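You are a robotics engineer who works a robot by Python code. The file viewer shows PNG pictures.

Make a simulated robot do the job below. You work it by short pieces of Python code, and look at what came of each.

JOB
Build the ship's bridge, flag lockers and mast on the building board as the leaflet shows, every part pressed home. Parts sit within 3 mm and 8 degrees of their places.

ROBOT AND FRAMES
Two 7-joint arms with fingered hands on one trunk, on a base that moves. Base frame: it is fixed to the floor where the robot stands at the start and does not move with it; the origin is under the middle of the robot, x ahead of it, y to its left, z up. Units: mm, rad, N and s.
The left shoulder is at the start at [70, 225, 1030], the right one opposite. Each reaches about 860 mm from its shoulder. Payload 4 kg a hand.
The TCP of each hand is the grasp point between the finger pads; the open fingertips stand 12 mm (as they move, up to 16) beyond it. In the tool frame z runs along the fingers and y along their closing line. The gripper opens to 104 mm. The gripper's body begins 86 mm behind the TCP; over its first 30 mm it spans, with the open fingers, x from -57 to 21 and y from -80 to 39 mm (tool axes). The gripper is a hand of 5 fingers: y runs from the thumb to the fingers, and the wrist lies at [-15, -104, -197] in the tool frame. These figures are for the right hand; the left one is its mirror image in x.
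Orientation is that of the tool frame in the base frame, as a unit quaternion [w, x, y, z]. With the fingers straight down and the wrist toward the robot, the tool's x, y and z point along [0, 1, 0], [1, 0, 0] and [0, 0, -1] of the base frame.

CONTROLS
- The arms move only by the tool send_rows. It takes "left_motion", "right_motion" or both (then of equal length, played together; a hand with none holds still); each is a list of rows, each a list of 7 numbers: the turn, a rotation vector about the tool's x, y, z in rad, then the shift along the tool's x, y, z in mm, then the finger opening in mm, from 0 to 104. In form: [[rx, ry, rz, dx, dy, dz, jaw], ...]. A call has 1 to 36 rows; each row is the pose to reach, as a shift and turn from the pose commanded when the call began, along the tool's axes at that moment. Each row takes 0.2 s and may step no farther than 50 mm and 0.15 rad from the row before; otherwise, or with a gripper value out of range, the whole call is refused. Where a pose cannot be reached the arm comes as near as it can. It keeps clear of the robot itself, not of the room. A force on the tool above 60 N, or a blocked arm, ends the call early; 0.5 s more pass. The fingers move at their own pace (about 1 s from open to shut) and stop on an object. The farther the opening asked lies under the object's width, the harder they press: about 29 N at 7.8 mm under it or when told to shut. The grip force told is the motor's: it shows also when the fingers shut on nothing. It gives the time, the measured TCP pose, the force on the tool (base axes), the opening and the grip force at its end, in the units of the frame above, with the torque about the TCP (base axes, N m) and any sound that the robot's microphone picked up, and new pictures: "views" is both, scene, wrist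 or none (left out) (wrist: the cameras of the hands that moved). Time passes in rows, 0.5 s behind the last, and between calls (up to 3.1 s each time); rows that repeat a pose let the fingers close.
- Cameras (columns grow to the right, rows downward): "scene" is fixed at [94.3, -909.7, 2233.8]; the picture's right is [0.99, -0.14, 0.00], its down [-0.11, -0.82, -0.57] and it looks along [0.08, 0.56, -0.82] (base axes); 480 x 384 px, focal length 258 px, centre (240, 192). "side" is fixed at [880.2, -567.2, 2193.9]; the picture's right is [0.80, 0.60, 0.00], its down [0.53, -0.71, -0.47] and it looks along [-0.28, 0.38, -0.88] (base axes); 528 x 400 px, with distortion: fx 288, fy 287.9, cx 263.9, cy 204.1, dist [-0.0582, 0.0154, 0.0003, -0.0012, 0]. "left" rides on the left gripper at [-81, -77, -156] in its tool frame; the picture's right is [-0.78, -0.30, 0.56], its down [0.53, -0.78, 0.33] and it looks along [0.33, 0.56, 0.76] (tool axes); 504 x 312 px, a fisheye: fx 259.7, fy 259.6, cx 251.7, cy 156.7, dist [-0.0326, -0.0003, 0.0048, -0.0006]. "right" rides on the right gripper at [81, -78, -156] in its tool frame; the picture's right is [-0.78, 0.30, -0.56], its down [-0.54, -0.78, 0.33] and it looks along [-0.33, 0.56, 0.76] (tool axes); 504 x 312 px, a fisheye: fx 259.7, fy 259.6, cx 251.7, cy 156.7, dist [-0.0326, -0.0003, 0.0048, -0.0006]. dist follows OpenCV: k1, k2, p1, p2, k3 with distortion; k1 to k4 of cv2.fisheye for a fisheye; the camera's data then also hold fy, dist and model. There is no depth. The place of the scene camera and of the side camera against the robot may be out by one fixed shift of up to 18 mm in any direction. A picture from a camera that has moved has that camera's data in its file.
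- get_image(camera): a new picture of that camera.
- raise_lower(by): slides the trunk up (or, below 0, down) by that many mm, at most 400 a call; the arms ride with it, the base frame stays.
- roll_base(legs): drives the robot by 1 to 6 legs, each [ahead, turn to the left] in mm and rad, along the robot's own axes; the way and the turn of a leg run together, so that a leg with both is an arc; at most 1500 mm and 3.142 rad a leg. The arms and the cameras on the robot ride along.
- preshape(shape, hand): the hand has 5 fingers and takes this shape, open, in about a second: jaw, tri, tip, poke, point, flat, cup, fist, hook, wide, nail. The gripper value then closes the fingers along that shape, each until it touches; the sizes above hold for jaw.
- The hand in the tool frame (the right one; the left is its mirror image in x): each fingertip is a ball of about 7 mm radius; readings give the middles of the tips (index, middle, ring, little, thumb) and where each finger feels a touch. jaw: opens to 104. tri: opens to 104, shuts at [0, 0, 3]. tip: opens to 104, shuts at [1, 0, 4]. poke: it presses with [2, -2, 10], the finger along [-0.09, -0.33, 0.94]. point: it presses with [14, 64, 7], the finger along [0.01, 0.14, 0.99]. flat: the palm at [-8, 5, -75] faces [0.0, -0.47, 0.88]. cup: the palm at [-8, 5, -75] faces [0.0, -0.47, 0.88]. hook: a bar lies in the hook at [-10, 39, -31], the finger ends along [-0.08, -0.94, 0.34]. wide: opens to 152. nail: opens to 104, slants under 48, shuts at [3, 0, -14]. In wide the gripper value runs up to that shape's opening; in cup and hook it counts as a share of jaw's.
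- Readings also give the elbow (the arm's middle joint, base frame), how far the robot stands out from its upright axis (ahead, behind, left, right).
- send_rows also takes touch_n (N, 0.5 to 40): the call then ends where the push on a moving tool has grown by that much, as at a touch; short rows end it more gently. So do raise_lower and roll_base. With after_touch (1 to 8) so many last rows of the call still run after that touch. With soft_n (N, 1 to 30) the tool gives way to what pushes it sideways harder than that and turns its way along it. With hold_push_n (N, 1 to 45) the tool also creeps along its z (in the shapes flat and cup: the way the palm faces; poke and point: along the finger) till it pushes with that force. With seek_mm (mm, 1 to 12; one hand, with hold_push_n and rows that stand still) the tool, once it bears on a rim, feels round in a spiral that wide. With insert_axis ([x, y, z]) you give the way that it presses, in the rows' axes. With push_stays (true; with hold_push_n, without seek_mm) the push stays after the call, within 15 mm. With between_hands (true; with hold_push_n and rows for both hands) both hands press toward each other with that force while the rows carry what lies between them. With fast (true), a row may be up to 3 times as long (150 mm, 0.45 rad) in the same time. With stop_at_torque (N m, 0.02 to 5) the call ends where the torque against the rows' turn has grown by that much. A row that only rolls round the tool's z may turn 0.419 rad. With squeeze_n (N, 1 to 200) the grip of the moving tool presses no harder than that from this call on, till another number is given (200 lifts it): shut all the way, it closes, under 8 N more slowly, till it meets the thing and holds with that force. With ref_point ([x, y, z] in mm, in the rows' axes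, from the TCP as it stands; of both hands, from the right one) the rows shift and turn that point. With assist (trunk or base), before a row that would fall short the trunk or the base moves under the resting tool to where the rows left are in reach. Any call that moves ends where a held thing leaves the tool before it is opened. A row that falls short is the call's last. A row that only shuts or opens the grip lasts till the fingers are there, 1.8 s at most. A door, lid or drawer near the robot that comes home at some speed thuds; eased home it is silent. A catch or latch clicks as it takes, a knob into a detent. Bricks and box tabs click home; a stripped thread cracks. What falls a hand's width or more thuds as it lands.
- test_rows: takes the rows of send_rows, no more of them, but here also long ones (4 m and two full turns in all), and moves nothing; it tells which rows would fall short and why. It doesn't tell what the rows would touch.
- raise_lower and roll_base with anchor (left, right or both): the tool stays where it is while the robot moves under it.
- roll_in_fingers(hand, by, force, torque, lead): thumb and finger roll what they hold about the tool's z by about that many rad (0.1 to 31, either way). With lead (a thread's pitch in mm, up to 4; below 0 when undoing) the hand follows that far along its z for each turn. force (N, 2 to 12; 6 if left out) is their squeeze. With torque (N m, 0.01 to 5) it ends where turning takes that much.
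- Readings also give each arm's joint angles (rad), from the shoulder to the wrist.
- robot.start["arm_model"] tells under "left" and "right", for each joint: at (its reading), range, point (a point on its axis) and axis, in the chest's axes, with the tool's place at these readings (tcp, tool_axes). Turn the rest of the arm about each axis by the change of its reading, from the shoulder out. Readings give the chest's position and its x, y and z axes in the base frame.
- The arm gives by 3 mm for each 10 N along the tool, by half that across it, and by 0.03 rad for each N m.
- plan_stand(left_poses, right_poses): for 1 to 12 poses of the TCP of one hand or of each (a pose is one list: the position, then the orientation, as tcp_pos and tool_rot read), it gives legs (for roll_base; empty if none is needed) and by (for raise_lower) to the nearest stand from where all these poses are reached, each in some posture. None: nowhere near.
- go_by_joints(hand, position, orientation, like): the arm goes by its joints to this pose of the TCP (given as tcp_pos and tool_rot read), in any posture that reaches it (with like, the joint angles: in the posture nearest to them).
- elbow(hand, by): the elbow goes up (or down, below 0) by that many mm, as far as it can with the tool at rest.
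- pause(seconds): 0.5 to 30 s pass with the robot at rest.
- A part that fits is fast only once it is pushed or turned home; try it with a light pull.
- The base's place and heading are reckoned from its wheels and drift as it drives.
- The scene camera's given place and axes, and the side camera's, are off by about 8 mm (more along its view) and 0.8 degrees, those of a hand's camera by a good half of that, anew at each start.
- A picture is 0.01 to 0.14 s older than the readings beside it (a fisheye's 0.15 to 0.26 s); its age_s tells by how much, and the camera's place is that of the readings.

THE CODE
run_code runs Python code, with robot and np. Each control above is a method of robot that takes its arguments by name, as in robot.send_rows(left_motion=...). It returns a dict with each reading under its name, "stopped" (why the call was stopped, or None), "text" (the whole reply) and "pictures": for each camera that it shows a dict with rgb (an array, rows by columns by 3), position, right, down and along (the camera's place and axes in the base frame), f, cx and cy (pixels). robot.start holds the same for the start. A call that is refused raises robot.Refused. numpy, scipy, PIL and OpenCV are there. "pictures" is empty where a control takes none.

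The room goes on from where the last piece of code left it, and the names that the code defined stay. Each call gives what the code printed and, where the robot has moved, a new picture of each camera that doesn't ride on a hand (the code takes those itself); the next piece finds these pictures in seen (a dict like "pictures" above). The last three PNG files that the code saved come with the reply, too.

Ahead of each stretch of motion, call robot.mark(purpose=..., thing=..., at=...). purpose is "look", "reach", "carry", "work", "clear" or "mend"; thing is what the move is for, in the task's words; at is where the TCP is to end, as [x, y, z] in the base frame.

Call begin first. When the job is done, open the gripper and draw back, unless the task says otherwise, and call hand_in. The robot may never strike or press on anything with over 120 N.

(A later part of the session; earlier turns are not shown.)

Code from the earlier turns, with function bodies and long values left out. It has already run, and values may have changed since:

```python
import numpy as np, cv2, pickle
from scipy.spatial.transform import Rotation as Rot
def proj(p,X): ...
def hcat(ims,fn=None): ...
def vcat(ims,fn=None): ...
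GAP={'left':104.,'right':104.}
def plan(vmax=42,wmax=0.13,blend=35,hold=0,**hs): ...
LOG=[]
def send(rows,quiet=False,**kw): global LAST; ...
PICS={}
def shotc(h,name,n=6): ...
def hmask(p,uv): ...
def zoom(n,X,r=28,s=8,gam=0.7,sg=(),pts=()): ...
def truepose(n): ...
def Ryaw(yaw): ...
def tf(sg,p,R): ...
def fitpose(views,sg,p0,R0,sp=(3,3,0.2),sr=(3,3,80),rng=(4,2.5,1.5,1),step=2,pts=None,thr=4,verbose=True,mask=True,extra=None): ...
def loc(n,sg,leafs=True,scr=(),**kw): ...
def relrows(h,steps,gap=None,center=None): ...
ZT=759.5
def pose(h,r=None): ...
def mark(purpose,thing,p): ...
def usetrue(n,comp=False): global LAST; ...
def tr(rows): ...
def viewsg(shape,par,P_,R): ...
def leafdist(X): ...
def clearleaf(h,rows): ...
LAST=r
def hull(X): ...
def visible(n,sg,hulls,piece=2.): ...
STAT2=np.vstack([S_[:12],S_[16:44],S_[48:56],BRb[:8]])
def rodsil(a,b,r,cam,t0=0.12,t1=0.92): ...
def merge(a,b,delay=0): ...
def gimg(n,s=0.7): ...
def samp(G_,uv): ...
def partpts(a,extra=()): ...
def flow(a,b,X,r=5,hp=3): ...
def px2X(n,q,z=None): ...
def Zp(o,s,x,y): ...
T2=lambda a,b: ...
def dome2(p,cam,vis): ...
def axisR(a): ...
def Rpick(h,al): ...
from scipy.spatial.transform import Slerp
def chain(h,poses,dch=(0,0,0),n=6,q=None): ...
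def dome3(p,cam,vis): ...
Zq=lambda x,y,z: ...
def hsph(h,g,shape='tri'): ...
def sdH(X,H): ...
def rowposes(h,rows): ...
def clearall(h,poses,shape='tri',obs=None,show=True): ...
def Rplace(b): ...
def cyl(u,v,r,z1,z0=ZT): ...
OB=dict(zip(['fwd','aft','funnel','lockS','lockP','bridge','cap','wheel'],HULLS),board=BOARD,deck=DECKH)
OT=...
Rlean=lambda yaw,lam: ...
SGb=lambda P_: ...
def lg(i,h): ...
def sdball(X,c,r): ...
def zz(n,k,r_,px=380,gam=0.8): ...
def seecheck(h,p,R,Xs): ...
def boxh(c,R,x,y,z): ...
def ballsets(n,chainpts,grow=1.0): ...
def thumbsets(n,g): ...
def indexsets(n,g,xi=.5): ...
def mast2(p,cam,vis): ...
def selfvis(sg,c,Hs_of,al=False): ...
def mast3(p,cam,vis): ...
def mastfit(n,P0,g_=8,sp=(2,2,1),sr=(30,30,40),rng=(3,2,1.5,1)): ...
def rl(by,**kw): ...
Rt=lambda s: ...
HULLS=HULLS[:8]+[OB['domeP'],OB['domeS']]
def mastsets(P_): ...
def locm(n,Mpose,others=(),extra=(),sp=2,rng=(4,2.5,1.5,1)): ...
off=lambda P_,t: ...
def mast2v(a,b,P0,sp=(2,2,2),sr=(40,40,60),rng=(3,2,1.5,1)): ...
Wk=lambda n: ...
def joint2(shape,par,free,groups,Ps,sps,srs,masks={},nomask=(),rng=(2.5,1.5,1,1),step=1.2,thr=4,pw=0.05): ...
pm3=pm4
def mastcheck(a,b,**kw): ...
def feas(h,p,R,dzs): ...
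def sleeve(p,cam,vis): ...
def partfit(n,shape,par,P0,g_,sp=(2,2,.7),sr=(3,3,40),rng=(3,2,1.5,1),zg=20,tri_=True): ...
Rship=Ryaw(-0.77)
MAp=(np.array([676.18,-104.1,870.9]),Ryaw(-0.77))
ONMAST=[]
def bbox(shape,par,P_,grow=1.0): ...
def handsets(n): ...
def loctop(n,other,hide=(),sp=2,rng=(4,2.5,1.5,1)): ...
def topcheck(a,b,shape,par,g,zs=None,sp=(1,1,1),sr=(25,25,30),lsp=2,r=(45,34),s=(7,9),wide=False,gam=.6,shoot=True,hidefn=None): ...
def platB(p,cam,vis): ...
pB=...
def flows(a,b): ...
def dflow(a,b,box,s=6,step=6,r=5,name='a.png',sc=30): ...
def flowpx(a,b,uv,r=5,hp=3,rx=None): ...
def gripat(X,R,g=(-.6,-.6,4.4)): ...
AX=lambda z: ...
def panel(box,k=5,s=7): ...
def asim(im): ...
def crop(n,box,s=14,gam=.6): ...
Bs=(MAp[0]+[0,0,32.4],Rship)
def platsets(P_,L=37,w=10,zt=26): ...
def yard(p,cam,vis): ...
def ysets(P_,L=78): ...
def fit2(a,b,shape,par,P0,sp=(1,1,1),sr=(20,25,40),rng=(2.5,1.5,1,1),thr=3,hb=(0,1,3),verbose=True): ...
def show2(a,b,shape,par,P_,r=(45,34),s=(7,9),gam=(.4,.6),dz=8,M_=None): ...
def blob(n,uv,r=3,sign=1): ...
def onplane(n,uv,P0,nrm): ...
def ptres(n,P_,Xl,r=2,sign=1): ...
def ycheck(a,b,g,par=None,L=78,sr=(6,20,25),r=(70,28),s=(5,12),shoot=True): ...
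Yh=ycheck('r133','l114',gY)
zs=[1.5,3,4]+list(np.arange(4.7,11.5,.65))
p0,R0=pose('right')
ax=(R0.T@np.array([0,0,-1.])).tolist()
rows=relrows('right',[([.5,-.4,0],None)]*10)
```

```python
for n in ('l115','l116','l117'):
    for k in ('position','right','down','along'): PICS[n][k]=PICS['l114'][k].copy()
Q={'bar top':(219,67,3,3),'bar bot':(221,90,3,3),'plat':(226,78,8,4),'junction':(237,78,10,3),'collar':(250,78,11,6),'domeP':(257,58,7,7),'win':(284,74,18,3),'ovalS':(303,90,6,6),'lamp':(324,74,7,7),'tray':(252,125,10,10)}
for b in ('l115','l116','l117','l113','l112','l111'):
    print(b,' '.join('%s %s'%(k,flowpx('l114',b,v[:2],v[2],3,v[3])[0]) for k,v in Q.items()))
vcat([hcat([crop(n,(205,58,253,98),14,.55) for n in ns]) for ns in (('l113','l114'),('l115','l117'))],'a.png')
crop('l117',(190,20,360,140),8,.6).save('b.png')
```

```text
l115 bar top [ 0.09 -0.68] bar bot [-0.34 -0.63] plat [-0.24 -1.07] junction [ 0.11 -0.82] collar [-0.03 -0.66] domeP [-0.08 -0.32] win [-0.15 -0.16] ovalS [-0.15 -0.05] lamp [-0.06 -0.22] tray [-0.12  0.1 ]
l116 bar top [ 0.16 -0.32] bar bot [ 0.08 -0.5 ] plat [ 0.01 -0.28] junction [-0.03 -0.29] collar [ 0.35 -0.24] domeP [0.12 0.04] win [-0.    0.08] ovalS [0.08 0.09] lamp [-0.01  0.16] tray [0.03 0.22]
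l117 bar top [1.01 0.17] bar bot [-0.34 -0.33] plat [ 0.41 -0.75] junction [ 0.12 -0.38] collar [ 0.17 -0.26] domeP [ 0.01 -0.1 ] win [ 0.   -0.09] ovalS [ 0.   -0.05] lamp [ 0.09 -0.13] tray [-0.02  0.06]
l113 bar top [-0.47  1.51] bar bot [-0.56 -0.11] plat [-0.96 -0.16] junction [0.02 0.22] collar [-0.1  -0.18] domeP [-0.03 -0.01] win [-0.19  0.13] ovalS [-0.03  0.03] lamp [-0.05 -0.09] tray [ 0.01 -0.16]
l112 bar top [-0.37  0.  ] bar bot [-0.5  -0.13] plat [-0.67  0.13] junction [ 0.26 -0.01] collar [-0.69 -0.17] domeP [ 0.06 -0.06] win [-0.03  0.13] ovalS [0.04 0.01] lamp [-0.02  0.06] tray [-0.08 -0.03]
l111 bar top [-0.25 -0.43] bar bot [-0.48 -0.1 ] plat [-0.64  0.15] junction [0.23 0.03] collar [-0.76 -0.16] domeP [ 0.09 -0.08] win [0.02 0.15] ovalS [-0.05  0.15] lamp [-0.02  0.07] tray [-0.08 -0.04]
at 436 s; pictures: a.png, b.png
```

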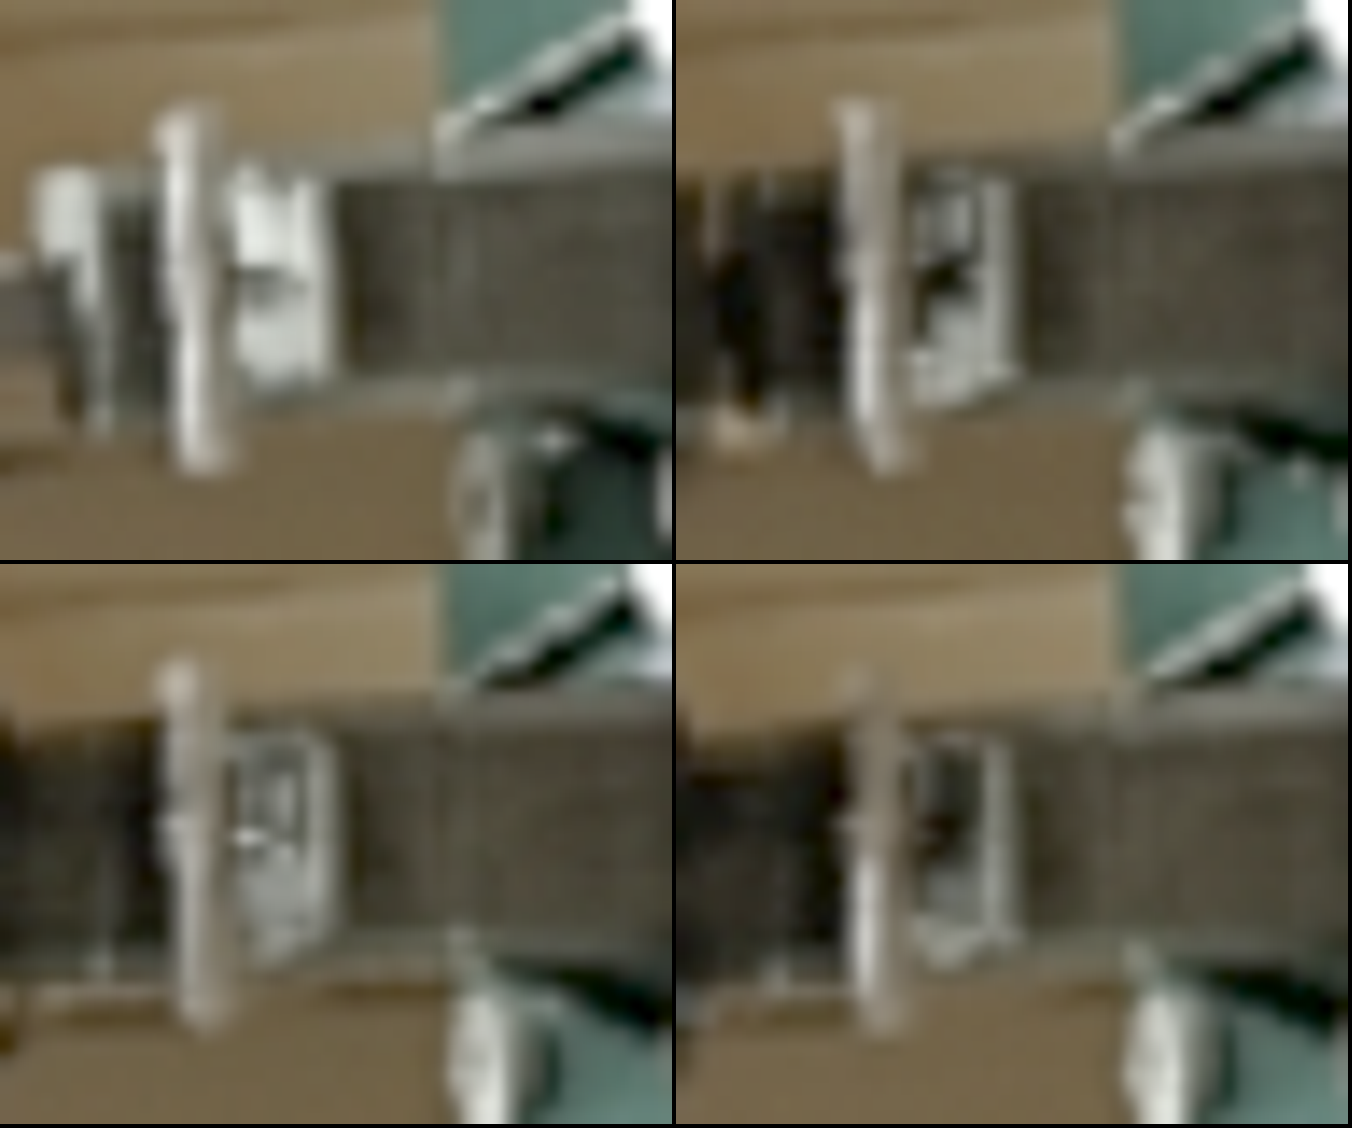

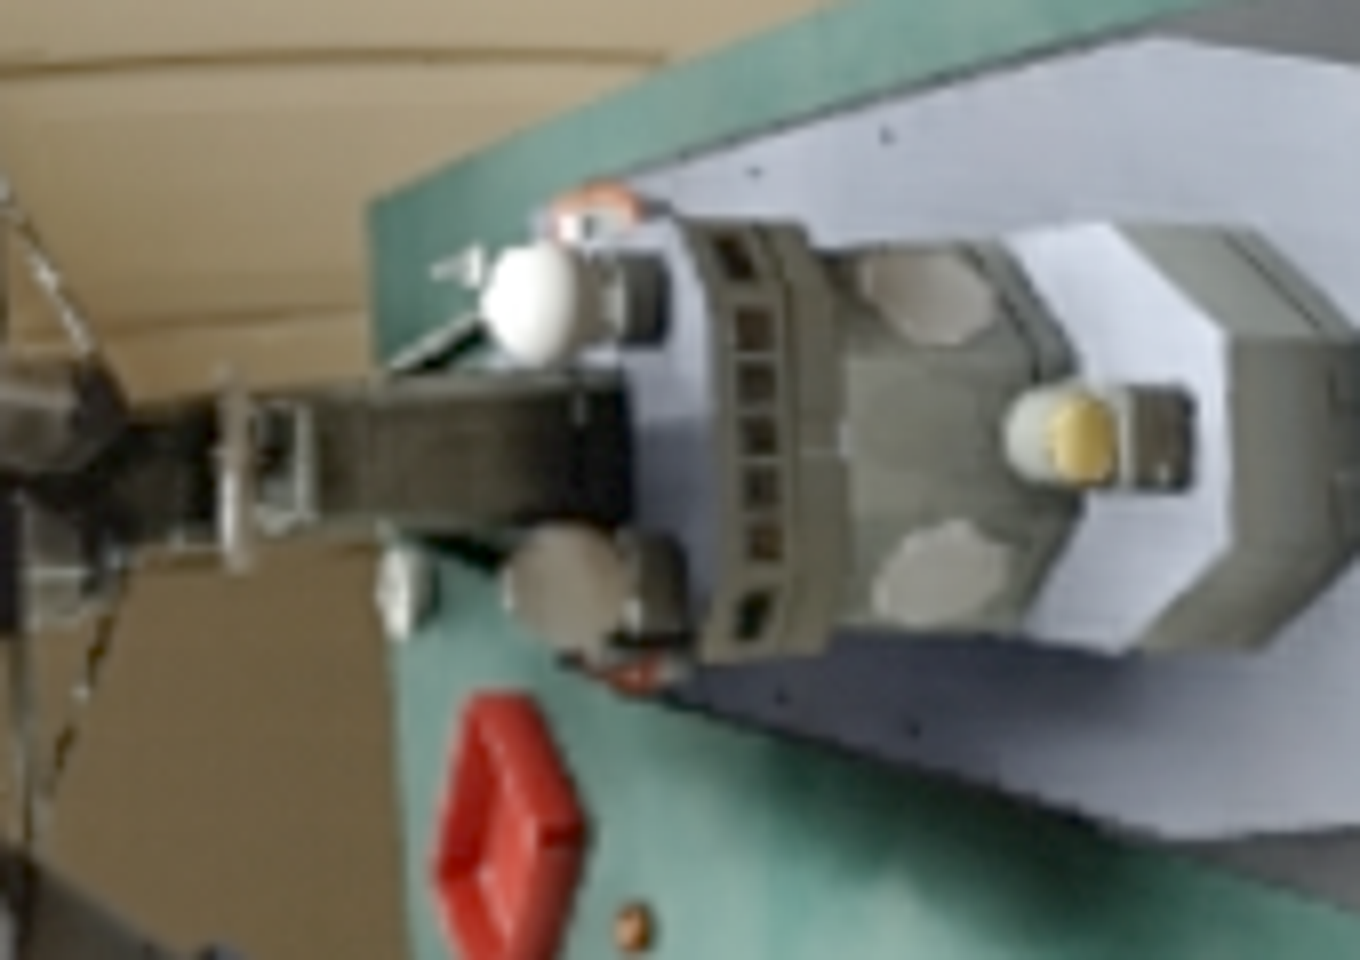

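```python
XA=np.array([898,-293,775.])
def seenby(X,k=10):
    c=[]
    for n,p in PICS.items():
        if 'hand' not in p or (X-p['position'])@p['along']<=0: continue
        uv=proj(p,X)
        if 12<uv[0]<492 and 12<uv[1]<300 and hmask(p,uv[None])[0]>3: c.append((n,round(260/np.linalg.norm(X-p['position']),2),np.round(p['position']).astype(int).tolist()))
    return sorted(c,key=lambda x:-x[1])[:k]
c=seenby(XA,14); print(c)
vcat([hcat([zoom(m,XA,32,7,.7) for m,_,_ in c[i:i+3]]) for i in (0,3,6)],'a.png')
for yaw in (-9,171):
    for lam in (0,8,-8,20,-20):
        R_=Rlean(yaw,lam); p_=XA+[0,0,7]; S2=hsph('right',32); X=p_+S2[:,:3]@R_.T
        print(yaw,lam,'leaf',round(float((leafdist(X)-S2[:,3]).min())),feas('right',p_,R_,(30,0,-40,-80)))
for yaw in (179,):
    for lam in (0,8,-8,-15):
        R_=Rlean(yaw,lam); print(yaw,lam,feas('right',AX(1055),R_,(30,0,-40,-80)),'|',feas('right',AX(975),R_,(30,0,-40,-80)))
```

```text
[('l4', np.float64(0.97), [852, -367, 1027]), ('l5', np.float64(0.91), [728, -200, 986]), ('r109', np.float64(0.81), [837, -565, 932]), ('r110', np.float64(0.81), [838, -566, 932]), ('r108', np.float64(0.78), [834, -565, 960]), ('r34', np.float64(0.72), [592, -408, 934]), ('r35', np.float64(0.72), [592, -408, 935]), ('l19', np.float64(0.71), [595, -348, 976]), ('l20', np.float64(0.71), [595, -347, 973]), ('r33', np.float64(0.71), [592, -412, 943]), ('l18', np.float64(0.7), [596, -346, 985]), ('r128', np.float64(0.69), [796, -619, 930]), ('r129', np.float64(0.69), [796, -619, 930]), ('r111', np.float64(0.68), [840, -565, 1041])]
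-9 0 leaf 6  2:0.79  2:0.83  6:0.78  6:0.71
-9 8 leaf 5  2:0.75  6:0.75  6:0.66  6:0.60
-9 -8 leaf 7  2:0.84  2:0.89  4:0.91  4:0.81
-9 20 leaf 3  2:0.63  6:0.60  6:0.50  6:0.46
-9 -20 leaf 6  2:0.89  2:0.94  4:0.90  4:0.80
171 0 leaf -1     x       x       x       x  
171 8 leaf 3     x       x       x    6:0.20
171 -8 leaf -6     x       x       x       x  
171 20 leaf 5     x       x       x    6:0.31
171 -20 leaf -18     x       x       x       x  
179 0  6:0.43  6:0.41  6:0.38  6:0.34 |  6:0.47  6:0.46  6:0.44  6:0.41
179 8  6:0.53  6:0.48  6:0.44  6:0.40 |  6:0.53  2:0.57  6:0.54  6:0.48
179 -8  6:0.37  6:0.35  6:0.31  6:0.27 |  2:0.39  6:0.39  6:0.37  6:0.35
179 -15  6:0.30  6:0.28  6:0.25  6:0.21 |  2:0.31  6:0.32  6:0.30  6:0.28
at 436 s; pictures: a.png
```

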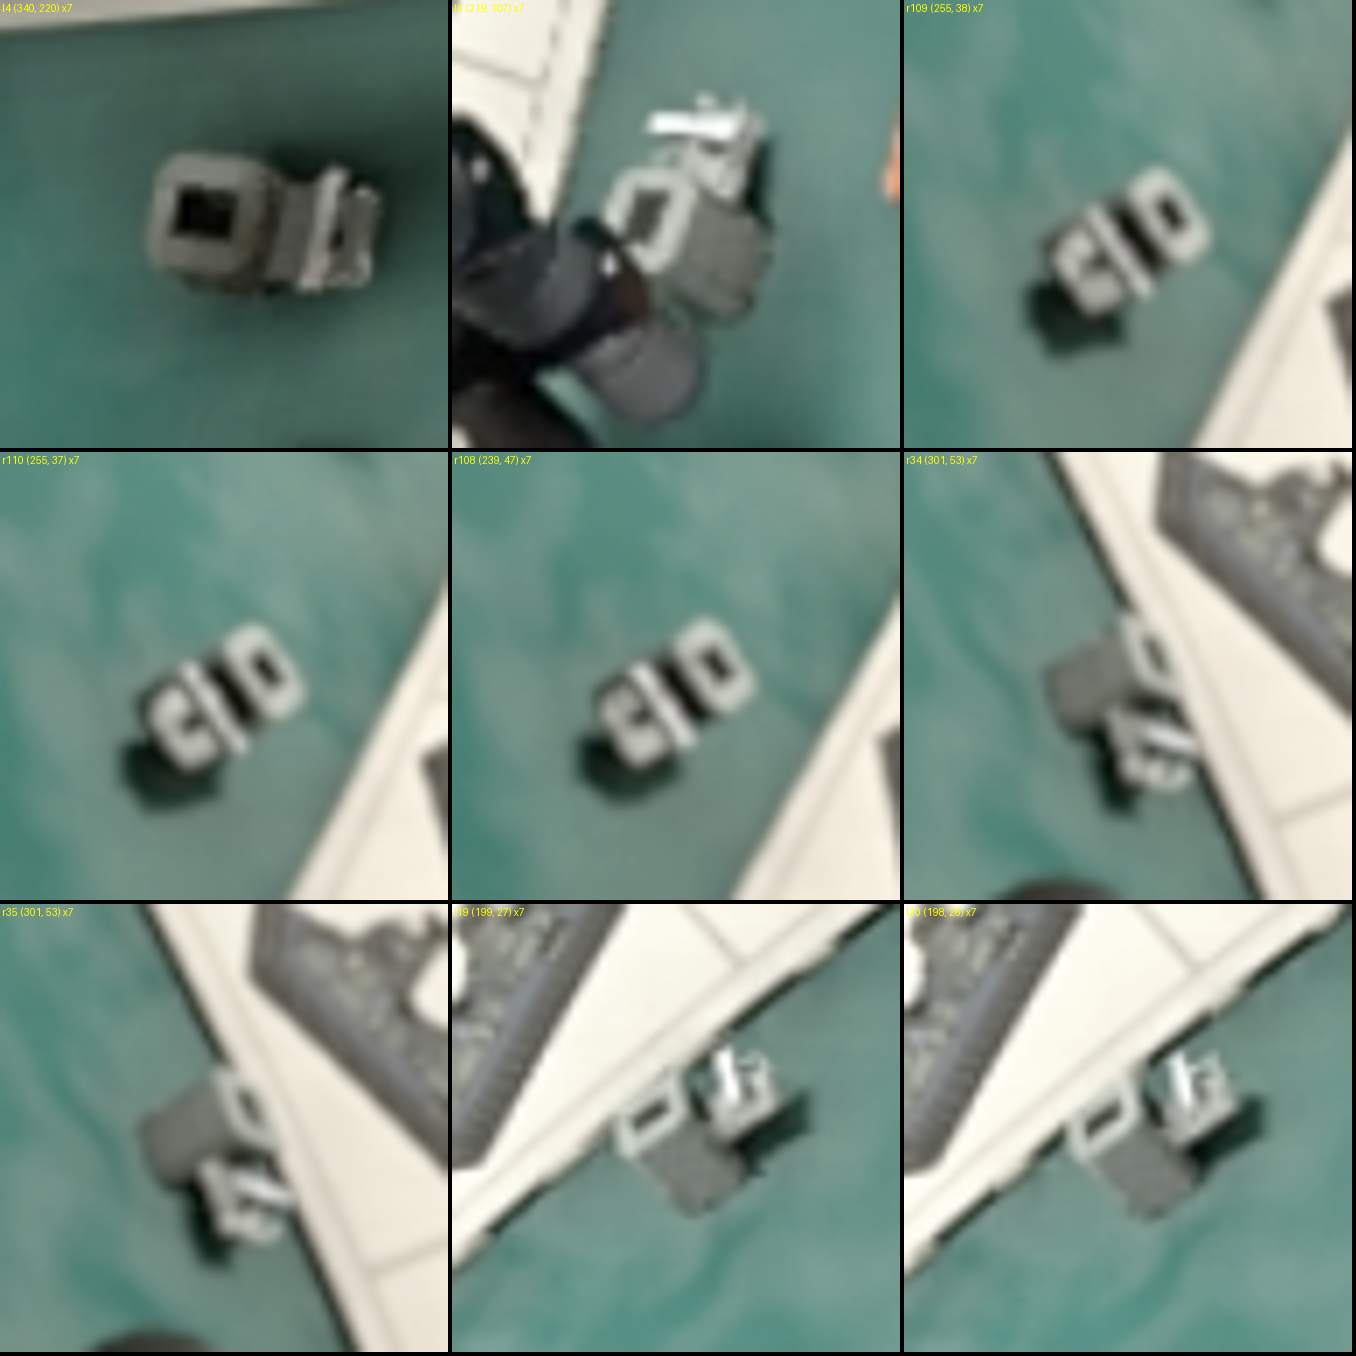

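```python
pA=np.array([24,16.5,16.3,2.3,17.6,17.6,9.2,7.2,19.5,20.5,9.,1.4,14,7.])
A0=(np.array([898,-293,ZT]),Ryaw(172))
ns=['l4','r109','r108','r34','l19']
Ps=[]
for n in ns:
    P_=fitpose([n],viewsg(platB,pA,*A0),*A0,sp=(4,4,.1),sr=(1,1,80),rng=(4,3,2,1),step=.8,verbose=False); Ps.append(P_); print(n,P_[0],off(P_,(A0[0],Ryaw(0)))[1])
pA,Ps=joint2(platB,pA,[0,1,2,4,5,6,7,8,9],[[n] for n in ns],Ps,[(1,1,.05)]*5,[(1,1,40)]*5,rng=(2,1.5,1),step=.8)
for P_ in Ps: print(P_[0],off(P_,(A0[0],Ryaw(0)))[1])
vcat([hcat([zoom(m,XA,26,8,.7,sg=tf(viewsg(platB,pA,*P_)(m),*P_)) for m,P_ in list(zip(ns,Ps))[i:i+3]]) for i in (0,2)],'a.png')
```

```text
l4 [ 899.06 -291.88  759.5 ] [ -0.01  -0.   171.65]
r109 [ 899.01 -291.79  759.48] [  0.01   0.02 166.93]
r108 [ 898.84 -291.68  759.49] [  0.     0.01 172.68]
r34 [ 894.45 -293.32  759.51] [ -0.    -0.01 175.63]
l19 [ 897.16 -292.06  759.5 ] [ -0.01  -0.   172.09]
Traceback (most recent call last):
  File "code356", line 7, in <module>
    pA,Ps=joint2(platB,pA,[0,1,2,4,5,6,7,8,9],[[n] for n in ns],Ps,[(1,1,.05)]*5,[(1,1,40)]*5,rng=(2,1.5,1),step=.8)
          ~~~~~~^^^^^^^^^^^^^^^^^^^^^^^^^^^^^^^^^^^^^^^^^^^^^^^^^^^^^^^^^^^^^^^^^^^^^^^^^^^^^^^^^^^^^^^^^^^^^^^^^^^^
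  File "code278", line 21, in joint2
    s=least_squares(res,np.r_[par[free],D.ravel()],loss='soft_l1'); par[free]=s.x[:len(free)]; D=s.x[len(free):].reshape(-1,6)
  File "code278", line 18, in res
    for n in G_: o.append(eres(PICS[n],tf(np.array(shape(p,None,VS[n])[0]),*P_),Ms[n]))
                          ~~~~^^^^^^^^^^^^^^^^^^^^^^^^^^^^^^^^^^^^^^^^^^^^^^^^^^^^^^^^
IndexError: index 15 is out of bounds for axis 0 with size 15
at 436 s; pictures: none, as the robot has not moved
```

```python
def platA(p,cam,vis):
    v0,c=(None,np.array([100,100,300.]) if cam is None else cam) if vis is None else vis
    sg,v0=sleeve(p,cam,v0); H=p[0]; low=c[2]<0.3*np.hypot(c[0],c[1])
    sg=[np.array(s) for s in sg]
    if low: sg=[s for s in sg if s[:,2].max()<.1]+[np.array([s[s[:,2].argmin()],s[s[:,2].argmin()]*.6+s[s[:,2].argmax()]*.4]) for s in sg if np.ptp(s[:,2])>5]
    else: sg=[s for s in sg if s[:,2].min()>H-.1 or s[:,0].max()<max(p[4],p[1])/2-1]
    xr,zr,yr,rr,zp,wp=p[8:14]
    sg+=rodsil((xr,-yr,zr),(xr,yr,zr),rr,c,t0=.05,t1=.95)
    return sg,(v0,c)
Ps=[(P_[0],Ryaw(172)) for P_ in Ps]
pA,Ps=joint2(platA,pA,[0,1,2,6,7,8,9],[[n] for n in ns],Ps,[(1,1,.05)]*5,[(1,1,30)]*5,rng=(2,1.5,1),step=.8)
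for P_ in Ps: print(P_[0],off(P_,(A0[0],Ryaw(0)))[1])
vcat([hcat([zoom(m,XA,26,8,.7,sg=tf(viewsg(platA,pA,*P_)(m),*P_)) for m,P_ in list(zip(ns,Ps))[i:i+3]]) for i in (0,2)],'a.png')
```

```text
par [22.08 16.99 16.25  2.3  17.6  17.6   8.83  7.06 20.78 21.88  9.    1.4  14.    7.  ] [(171, 0.19), (117, 0.17), (124, 0.26), (98, 0.35), (92, 0.17)]
[ 899.41 -291.21  759.5 ] [  0.     0.   171.85]
[ 899.14 -291.42  759.48] [  0.01  -0.03 168.51]
[ 899.31 -290.5   759.5 ] [  0.02  -0.02 170.58]
[ 897.54 -291.66  759.51] [  0.     0.01 176.05]
[ 898.52 -291.34  759.51] [ -0.    0.  176.3]
at 436 s; pictures: a.png
```

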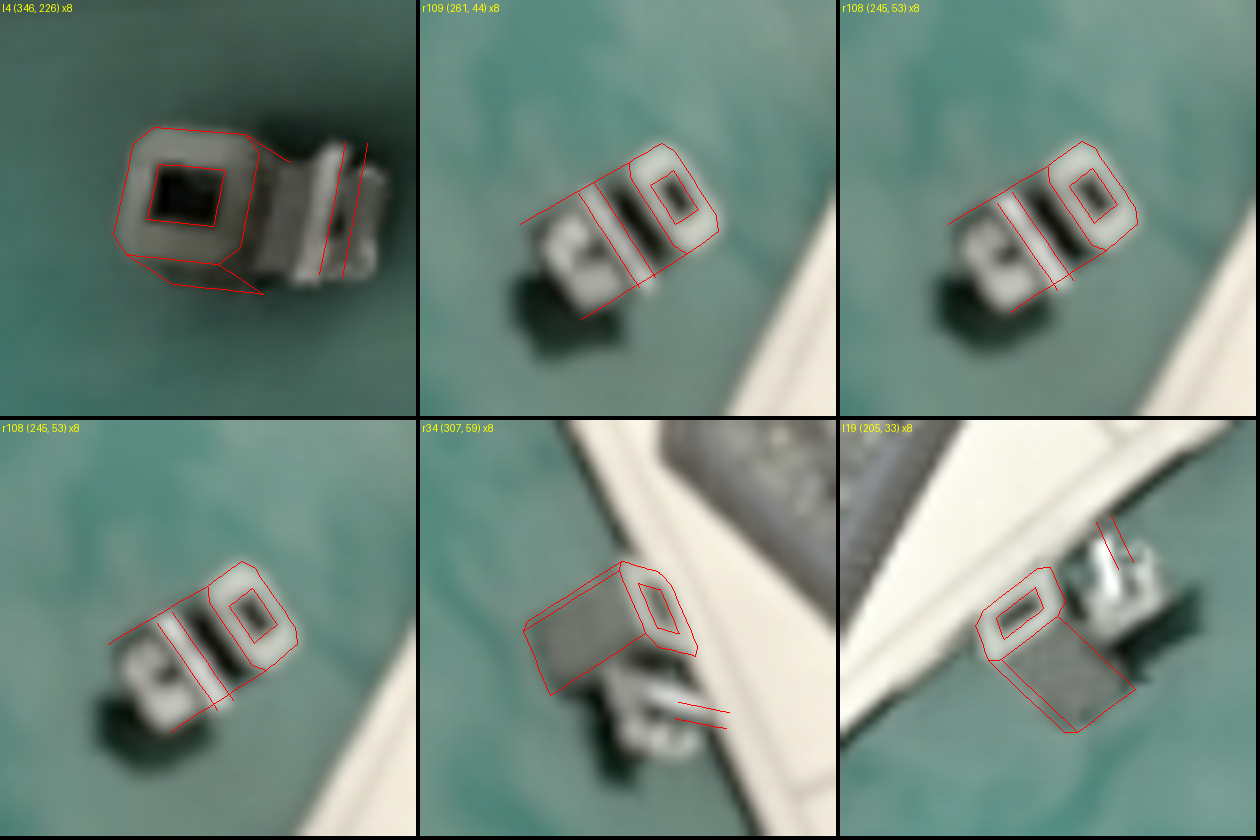

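```python
pA[8:10]=18.3,20.3
pA,Ps=joint2(platA,pA,[0,8,9],[[n] for n in ns],[(P_[0],Ryaw(172)) for P_ in Ps],[(1,1,.05)]*5,[(1,1,30)]*5,rng=(1.5,1),step=.8)
A0=(np.array([899.1,-291.3,ZT]),Ryaw(172))
YS=(AX(929.4),Rship); ONMAST[:]=platsets(Bs,w=12)+ysets(YS); OB['sleeveY']=hull(ONMAST[2]); OB['armY']=hull(ONMAST[3])
for uv in ((200+78/9,170+255/9),(200+112/9,170+142/9),(200+295/9,170+375/9),(200+345/9,170+212/9),(200+140/9,170+305/9)): print(np.round(Rship.T@(onplane('r119',uv,AX(917),np.array([0,0,1.]))-AX(903.3)),1))
RN=Rlean(-150,-46); idx=np.array([0.3,21.9,3.9]); XI=np.array([676.2-7-7.5-5,-74,917.5]); pN=XI-RN@idx; print(pN,RN)
OB2={k:v for k,v in OB.items() if k!='platB'}|{'platB':boxh(Bs[0],Rship,(8,36),(-7.5,7.5),(8,19)),'bar':boxh(Bs[0],Rship,(23,27),(-12,12),(20,24))}
rl_=plan(vmax=30,wmax=.11,blend=15,hold=2,left=[(pN+[8,32,5],RN,30),(pN,RN,30)])
clearall('left',rowposes('left',rl_),'tip',obs=OB2|OT); clearall('left',[(pN+[7,0,0],RN,30)],'tip',obs=OB2|OT)
print(seecheck('left',pN,RN,[AX(917)+[0,30,0],AX(917),AX(885)+[18,20,0],AX(860)+[0,36,0]]))
p0,R0=pose('right'); RA=Rlean(-8+2,5); pAg=gripat(A0[0]+[0,0,17],RA,(-.3,-1.3,4.5)); Rm=Slerp([0,1],Rot.from_matrix([R0,RA]))
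rr_=plan(vmax=42,wmax=.13,blend=25,hold=2,right=[(p0+[8,0,45],R0,36),(p0+[22,-2,92],R0,36),(np.array([770,-200,1020.]),Rm(.4).as_matrix(),34),(pAg+[-25,0,85],RA,30),(pAg+[-4,0,38],RA,28)])
clearall('right',rowposes('right',rr_),'tri',obs=OB|OT); clearleaf('right',rr_['right_motion']); print(tr(rr_)); print(tr(rl_))
```

```text
par [22.11 16.99 16.25  2.3  17.6  17.6   8.83  7.06 17.27 19.86  9.    1.4  14.    7.  ] [(177, 0.17), (116, 0.15), (120, 0.26), (112, 0.3), (101, 0.16)]
[30.4  3.9 13.7]
[31.9 -7.4 13.7]
[ 8.9  6.8 13.7]
[10.2 -9.5 13.7]
[23.6  6.1 13.7]
[674.16 -60.44 919.99] [[ 0.35 -0.87  0.36]
 [-0.6  -0.5  -0.62]
 [ 0.72  0.   -0.69]]
[763. -15. 925.] [ 0.56 -0.45 -0.69] 30 (29, 'platB', [-8, 40, -25])
[744. -18. 925.] [ 0.52 -0.5  -0.69] 30 (26, 'platB', [-4, 33, -10])
[723. -22. 925.] [ 0.47 -0.55 -0.69] 30 (23, 'platB', [0, 22, 4])
[702. -25. 925.] [ 0.41 -0.59 -0.69] 30 (21, 'platB', [0, 22, 4])
[683. -31. 925.] [ 0.36 -0.62 -0.69] 30 (17, 'platB', [0, 22, 4])
[677. -50. 922.] [ 0.36 -0.62 -0.69] 30 (3, 'platB', [0, 22, 4])
[674. -60. 920.] [ 0.36 -0.62 -0.69] 30 (1, 'bar', [0, 22, 4])
[674. -60. 920.] [ 0.36 -0.62 -0.69] 30 (1, 'bar', [0, 22, 4])
[674. -60. 920.] [ 0.36 -0.62 -0.69] 30 (1, 'bar', [0, 22, 4])
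[681. -60. 920.] [ 0.36 -0.62 -0.69] 30 (-2, 'platB', [0, 22, 4])
(array([655.31, 132.02, 971.81]), array([[250.33, 207.44],
       [241.64, 206.03],
       [284.68, 218.59],
       [313.52, 193.15]]), array([11.92,  7.07, 11.62, 48.59]))
[ 681. -104.  975.] [ 0.11  0.01 -0.99] 35 (8, 'sleeveY', [9, 25, 4])
[ 689. -105. 1011.] [ 0.11  0.01 -0.99] 36 (12, 'post', [9, 25, 4])
[ 702. -109. 1042.] [ 0.11  0.   -0.99] 36 (12, 'post', [9, 25, 4])
[ 715. -127. 1038.] [ 0.11 -0.01 -0.99] 36 (22, 'post', [10, 35, -10])
[ 728. -145. 1034.] [ 0.11 -0.02 -0.99] 35 (39, 'post', [10, 45, -32])
[ 742. -163. 1029.] [ 0.1  -0.03 -0.99] 35 (55, 'post', [11, 45, -47])
[ 755. -180. 1025.] [ 0.09 -0.04 -0.99] 34 (51, 'armY', [9, 24, 4])
[ 769. -198. 1020.] [ 0.09 -0.05 -0.99] 34 (54, 'armY', [9, 27, -1])
[ 782. -210. 1003.] [ 0.08 -0.06 -1.  ] 34 (56, 'armY', [10, 41, -25])
[ 796. -222.  983.] [ 0.07 -0.07 -1.  ] 33 (64, 'armY', [11, 45, -47])
[ 809. -233.  963.] [ 0.05 -0.08 -1.  ] 33 (72, 'post', [81, -78, -160])
[ 822. -245.  944.] [ 0.04 -0.08 -1.  ] 32 (55, 'post', [81, -78, -160])
[ 836. -256.  924.] [ 0.03 -0.09 -1.  ] 32 (53, 'post', [81, -78, -160])
[ 849. -268.  905.] [ 0.02 -0.09 -1.  ] 31 (54, 'post', [81, -78, -160])
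[ 862. -279.  885.] [ 0.   -0.09 -1.  ] 31 (54, 'armY', [81, -78, -160])
[ 876. -290.  865.] [-0.01 -0.09 -1.  ] 30 (55, 'armY', [81, -78, -160])
[ 889. -291.  836.] [-0.01 -0.09 -1.  ] 29 (55, 'armY', [81, -78, -160])
[ 896. -291.  819.] [-0.01 -0.09 -1.  ] 28 (47, 'table', [9, 21, 4])
[ 896. -291.  819.] [-0.01 -0.09 -1.  ] 28 (47, 'table', [9, 21, 4])
[ 896. -291.  819.] [-0.01 -0.09 -1.  ] 28 (47, 'table', [9, 21, 4])
camera, hand to leaflet [191.1   11.09]
20 rows; every row is in reach
True
9 rows; every row is in reach
True
at 436 s; pictures: scene, side
```

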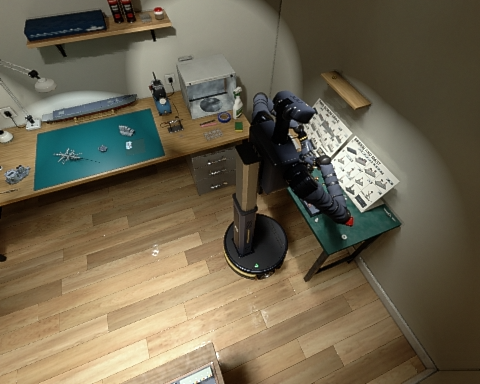

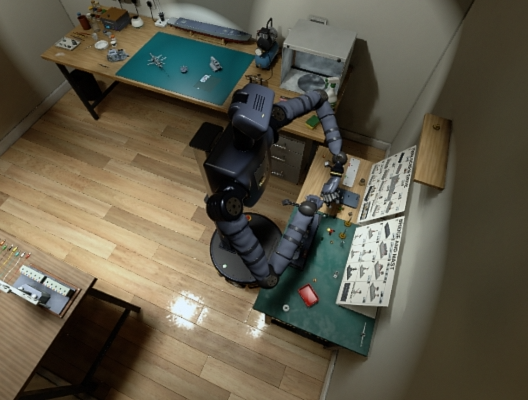

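```python
usetrue('l114') if False else None
XI=np.array([654.2,-75,916.5]); pN=XI-RN@idx
pl0,Rl0=pose('left'); print(pl0, truepose('l114')[0])
rl_=plan(vmax=30,wmax=.11,blend=12,hold=2,left=[(pN+[0,36,5],RN,30),(pN,RN,30)])
clearall('left',rowposes('left',rl_)[3:],'tip',obs=OB2|OT)
GAP0=dict(GAP); w=rr_['right_motion']; w.insert(0,[x*.4 for x in w[0][:6]]+[35])
mark('reach','smaller radar platform',pAg+[-4,0,38])
r=send(merge(rr_,rl_,delay=9))
shotc('left','l118',4); shotc('right','r137',4)
locm('l118',MAp,[],extra=ONMAST); loc('r137',visible('r137',STAT2,HULLS),True,sp=2,rng=(4,2.5,1.5,1))
pl,Rl_=truepose('l118'); print('index tip',pl+Rl_@np.array(LAST['left_fingertips'][0]))
A1,g_=partfit('r137',platA,pA,A0,28,sp=(3,3,.1),sr=(1,1,60),zg=17)
vcat([hcat([zoom('l118',AX(915)+[0,20,0],50,7,.6,sg=tf(viewsg(platB,pB,*Bs)('l118'),*Bs)),zoom('r137',A0[0]+[0,0,15],50,7,.7,sg=tf(viewsg(platA,pA,*A1)('r137'),*A1))])],'a.png')
```

```text
[774.3  -13.19 925.1 ] [773.17 -12.32 925.01]
[693. -23. 924.] [ 0.41 -0.59 -0.69] 30 (23, 'platB', [0, 22, 4])
[672. -29. 924.] [ 0.36 -0.62 -0.69] 30 (18, 'platB', [0, 22, 4])
[672. -49. 921.] [ 0.36 -0.62 -0.69] 30 (7, 'bar', [0, 22, 4])
[672. -61. 919.] [ 0.36 -0.62 -0.69] 30 (3, 'bar', [0, 22, 4])
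[672. -61. 919.] [ 0.36 -0.62 -0.69] 30 (3, 'bar', [0, 22, 4])
[672. -61. 919.] [ 0.36 -0.62 -0.69] 30 (3, 'bar', [0, 22, 4])
t 441.1 stopped  
  right T [ 894.58 -291.36  813.9 ] ypr [-6.19  0.07 -5.03] F [ 0.04 -0.22  0.1 ] Fm [ 0.36 -0.06 -0.13] gap 29.0 grip 0.0 q [0.538, 0.398, -0.935, 1.555, 0.08, -1.278, 0.976] 
   touch None
  left T [672.67 -61.54 918.4 ] ypr [-150.04    0.09   46.21] F [0.32 0.43 0.6 ] Fm [-0.18 -0.11  0.34] gap 28.7 grip 0.0 q [0.974, 1.093, -1.618, 2.066, -1.035, 0.712, 0.653] 
   touch None
loc l118 leaf 0 screws 6 edges 164 0.17 shift [-2.06  0.69  0.78] [ 1.53 -2.15  1.77] tcp true [669.37 -61.51 918.93] read [672.67 -61.54 918.4 ] [670.97 -62.3  918.39]
loc r137 leaf 9 screws 0 edges 0 None shift [ 0.23 -0.82  0.26] [ 2.22  3.02 -0.09] tcp true [ 894.15 -291.72  813.76] read [ 894.58 -291.36  813.9 ] [ 894.41 -291.23  813.93]
index tip [651.91 -75.04 916.33]
pose [ 899.1  -290.67  759.46] ypr [171.67  -0.    -0.01] d [ 0.    0.63 -0.04  0.19 -0.   -5.71] sd [ 0.07  0.08  0.1   0.99  0.99 10.06] [(237, 0.23)]
grip point in hand [ 4.77  4.84 37.02] axis [-0.09 -0.   -1.  ] x [-1.   -0.04  0.09]
at 441 s; pictures: scene, side, a.png
```

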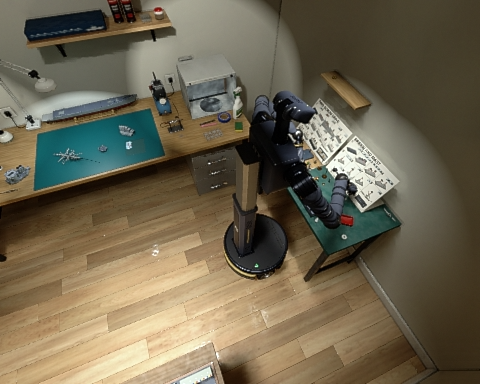

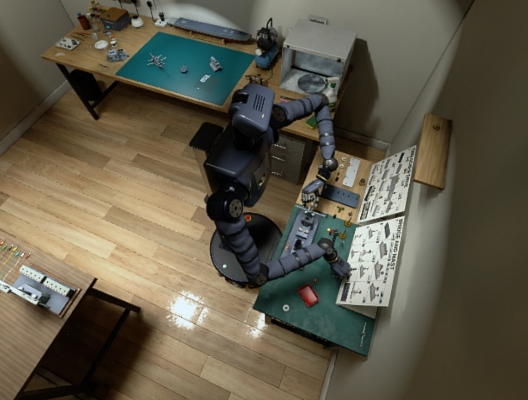

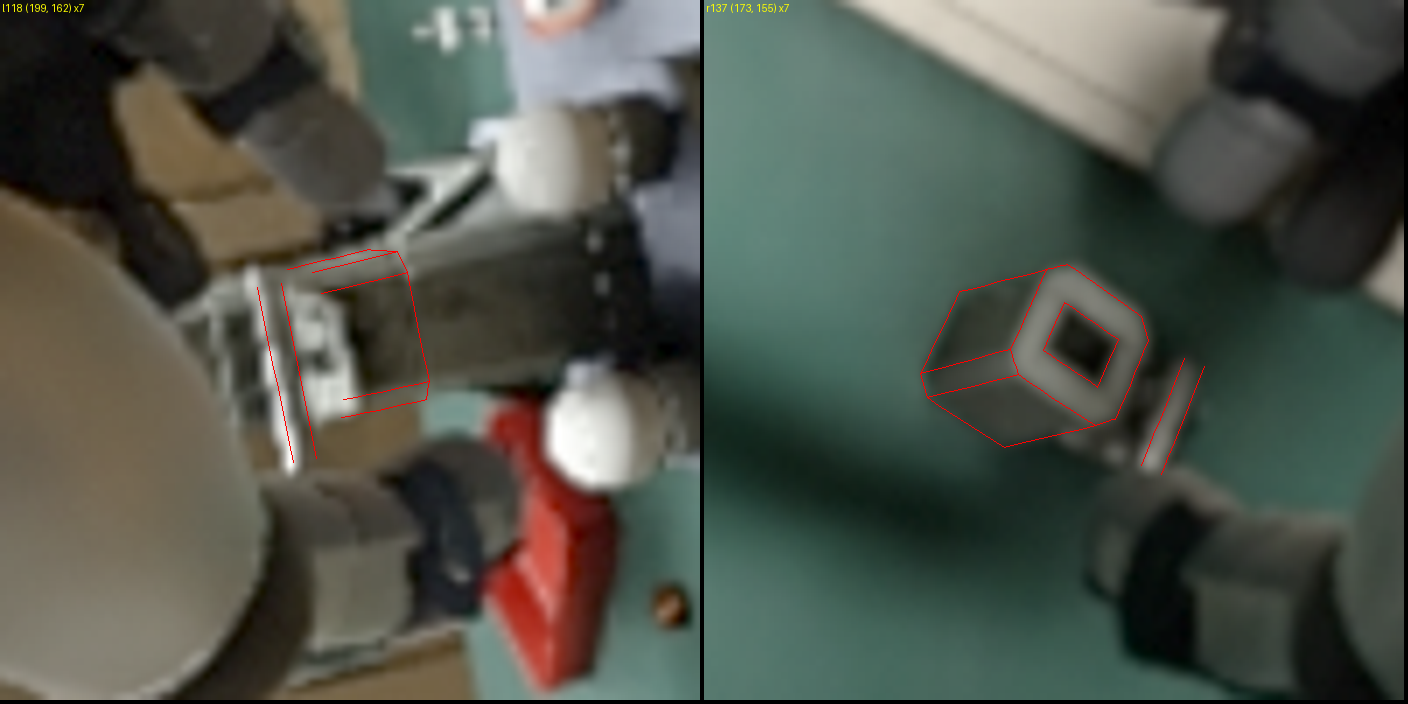

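```python
mark('work','larger radar platform',pose('left')[0]+[12,0,0])
r=send(relrows('left',[([x,0,0],None) for x in (3.5,7,9,10.2,11.2,12.2,12.2)]),touch_n=1.3)
shotc('left','l119',4); locm('l119',MAp,[],extra=ONMAST)
pl,Rl_=truepose('l119'); print('index tip',pl+Rl_@np.array(LAST['left_fingertips'][0]))
vcat([hcat([zoom(n,AX(915)+[0,20,0],50,7,.6,sg=np.vstack([tf(viewsg(platB,pB,*Bs)(n),*Bs),tf(viewsg(mast3,pm3,*MAp)(n),*MAp)]) if o else ()) for n in ('l118','l119')]) for o in (1,0)],'a.png')
```

```text
t 442.6 stopped  
  left T [684.54 -60.2  917.8 ] ypr [-150.04    0.09   46.21] F [-0.23 -0.46 -0.3 ] Fm  gap 28.7 grip 0.0 q [0.979, 1.072, -1.602, 2.025, -1.012, 0.738, 0.637] 
   touch None
loc l119 leaf 0 screws 7 edges 166 0.19 shift [-3.67  0.27 -0.34] [ 1.78 -2.75  0.89] tcp true [681.79 -60.69 917.68] read [684.54 -60.2  917.8 ] [685.13 -61.08 918.32]
index tip [664.34 -74.25 915.12]
at 443 s; pictures: scene, side, a.png
```

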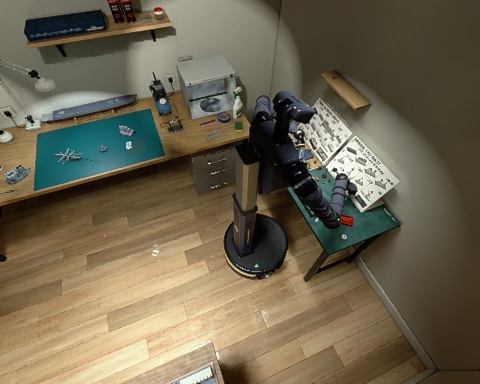

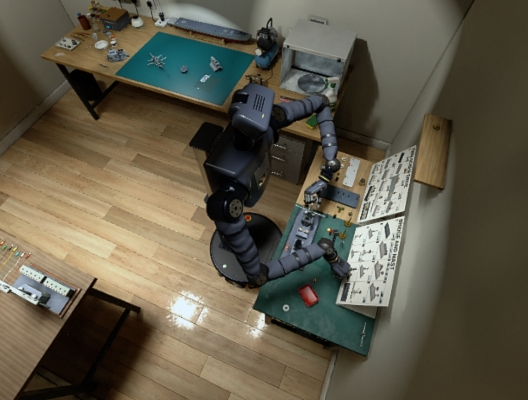

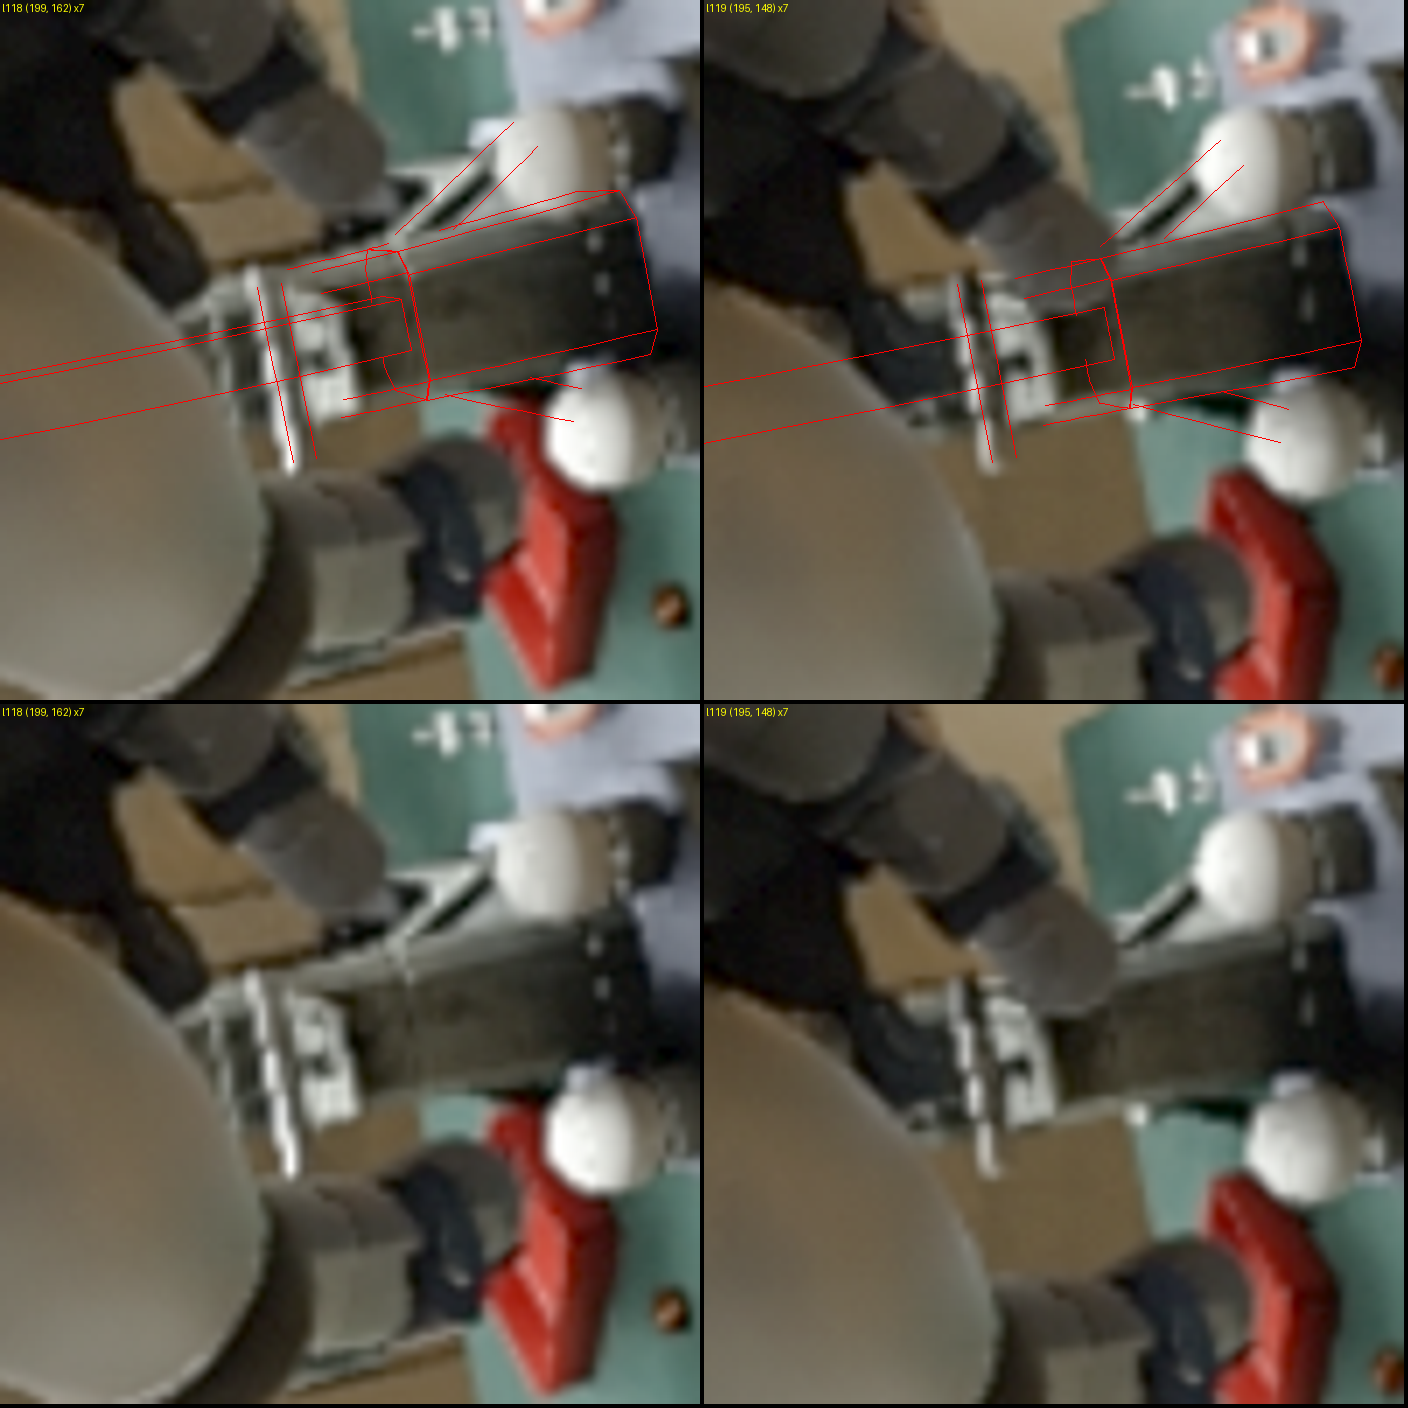

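```python
r=send(relrows('left',[([x,-.3*x,min(x,1.5)*1.2],None) for x in (.8,1.5,2.2,2.9,2.9)]),touch_n=1.3)
shotc('left','l120',4); locm('l120',MAp,[],extra=ONMAST)
pl,Rl_=truepose('l120'); print('index tip',pl+Rl_@np.array(LAST['left_fingertips'][0]))
vcat([hcat([zoom(n,AX(910)+[0,20,0],50,7,.6,sg=np.vstack([tf(viewsg(platB,pB,*Bs)(n),*Bs),tf(viewsg(mast3,pm3,*MAp)(n),*MAp)]) if o else ()) for n in ('l119','l120')]) for o in (1,0)],'a.png')
```

```text
t 443.9 stopped  
  left T [687.93 -61.43 919.8 ] ypr [-150.04    0.09   46.21] F [ 0.   0.  -0.4] Fm  gap 28.9 grip 0.0 q [0.984, 1.066, -1.599, 2.021, -1.012, 0.742, 0.646] 
   touch [[3.6, 17.9, 5.6], None, None, None, None]
loc l120 leaf 0 screws 5 edges 167 0.18 shift [-2.18  0.02 -1.39] [-0.13  0.65  1.95] tcp true [684.85 -62.04 919.8 ] read [687.93 -61.43 919.8 ] [686.67 -62.08 921.18]
index tip [667.38 -75.58 917.25]
at 444 s; pictures: scene, side, a.png
```

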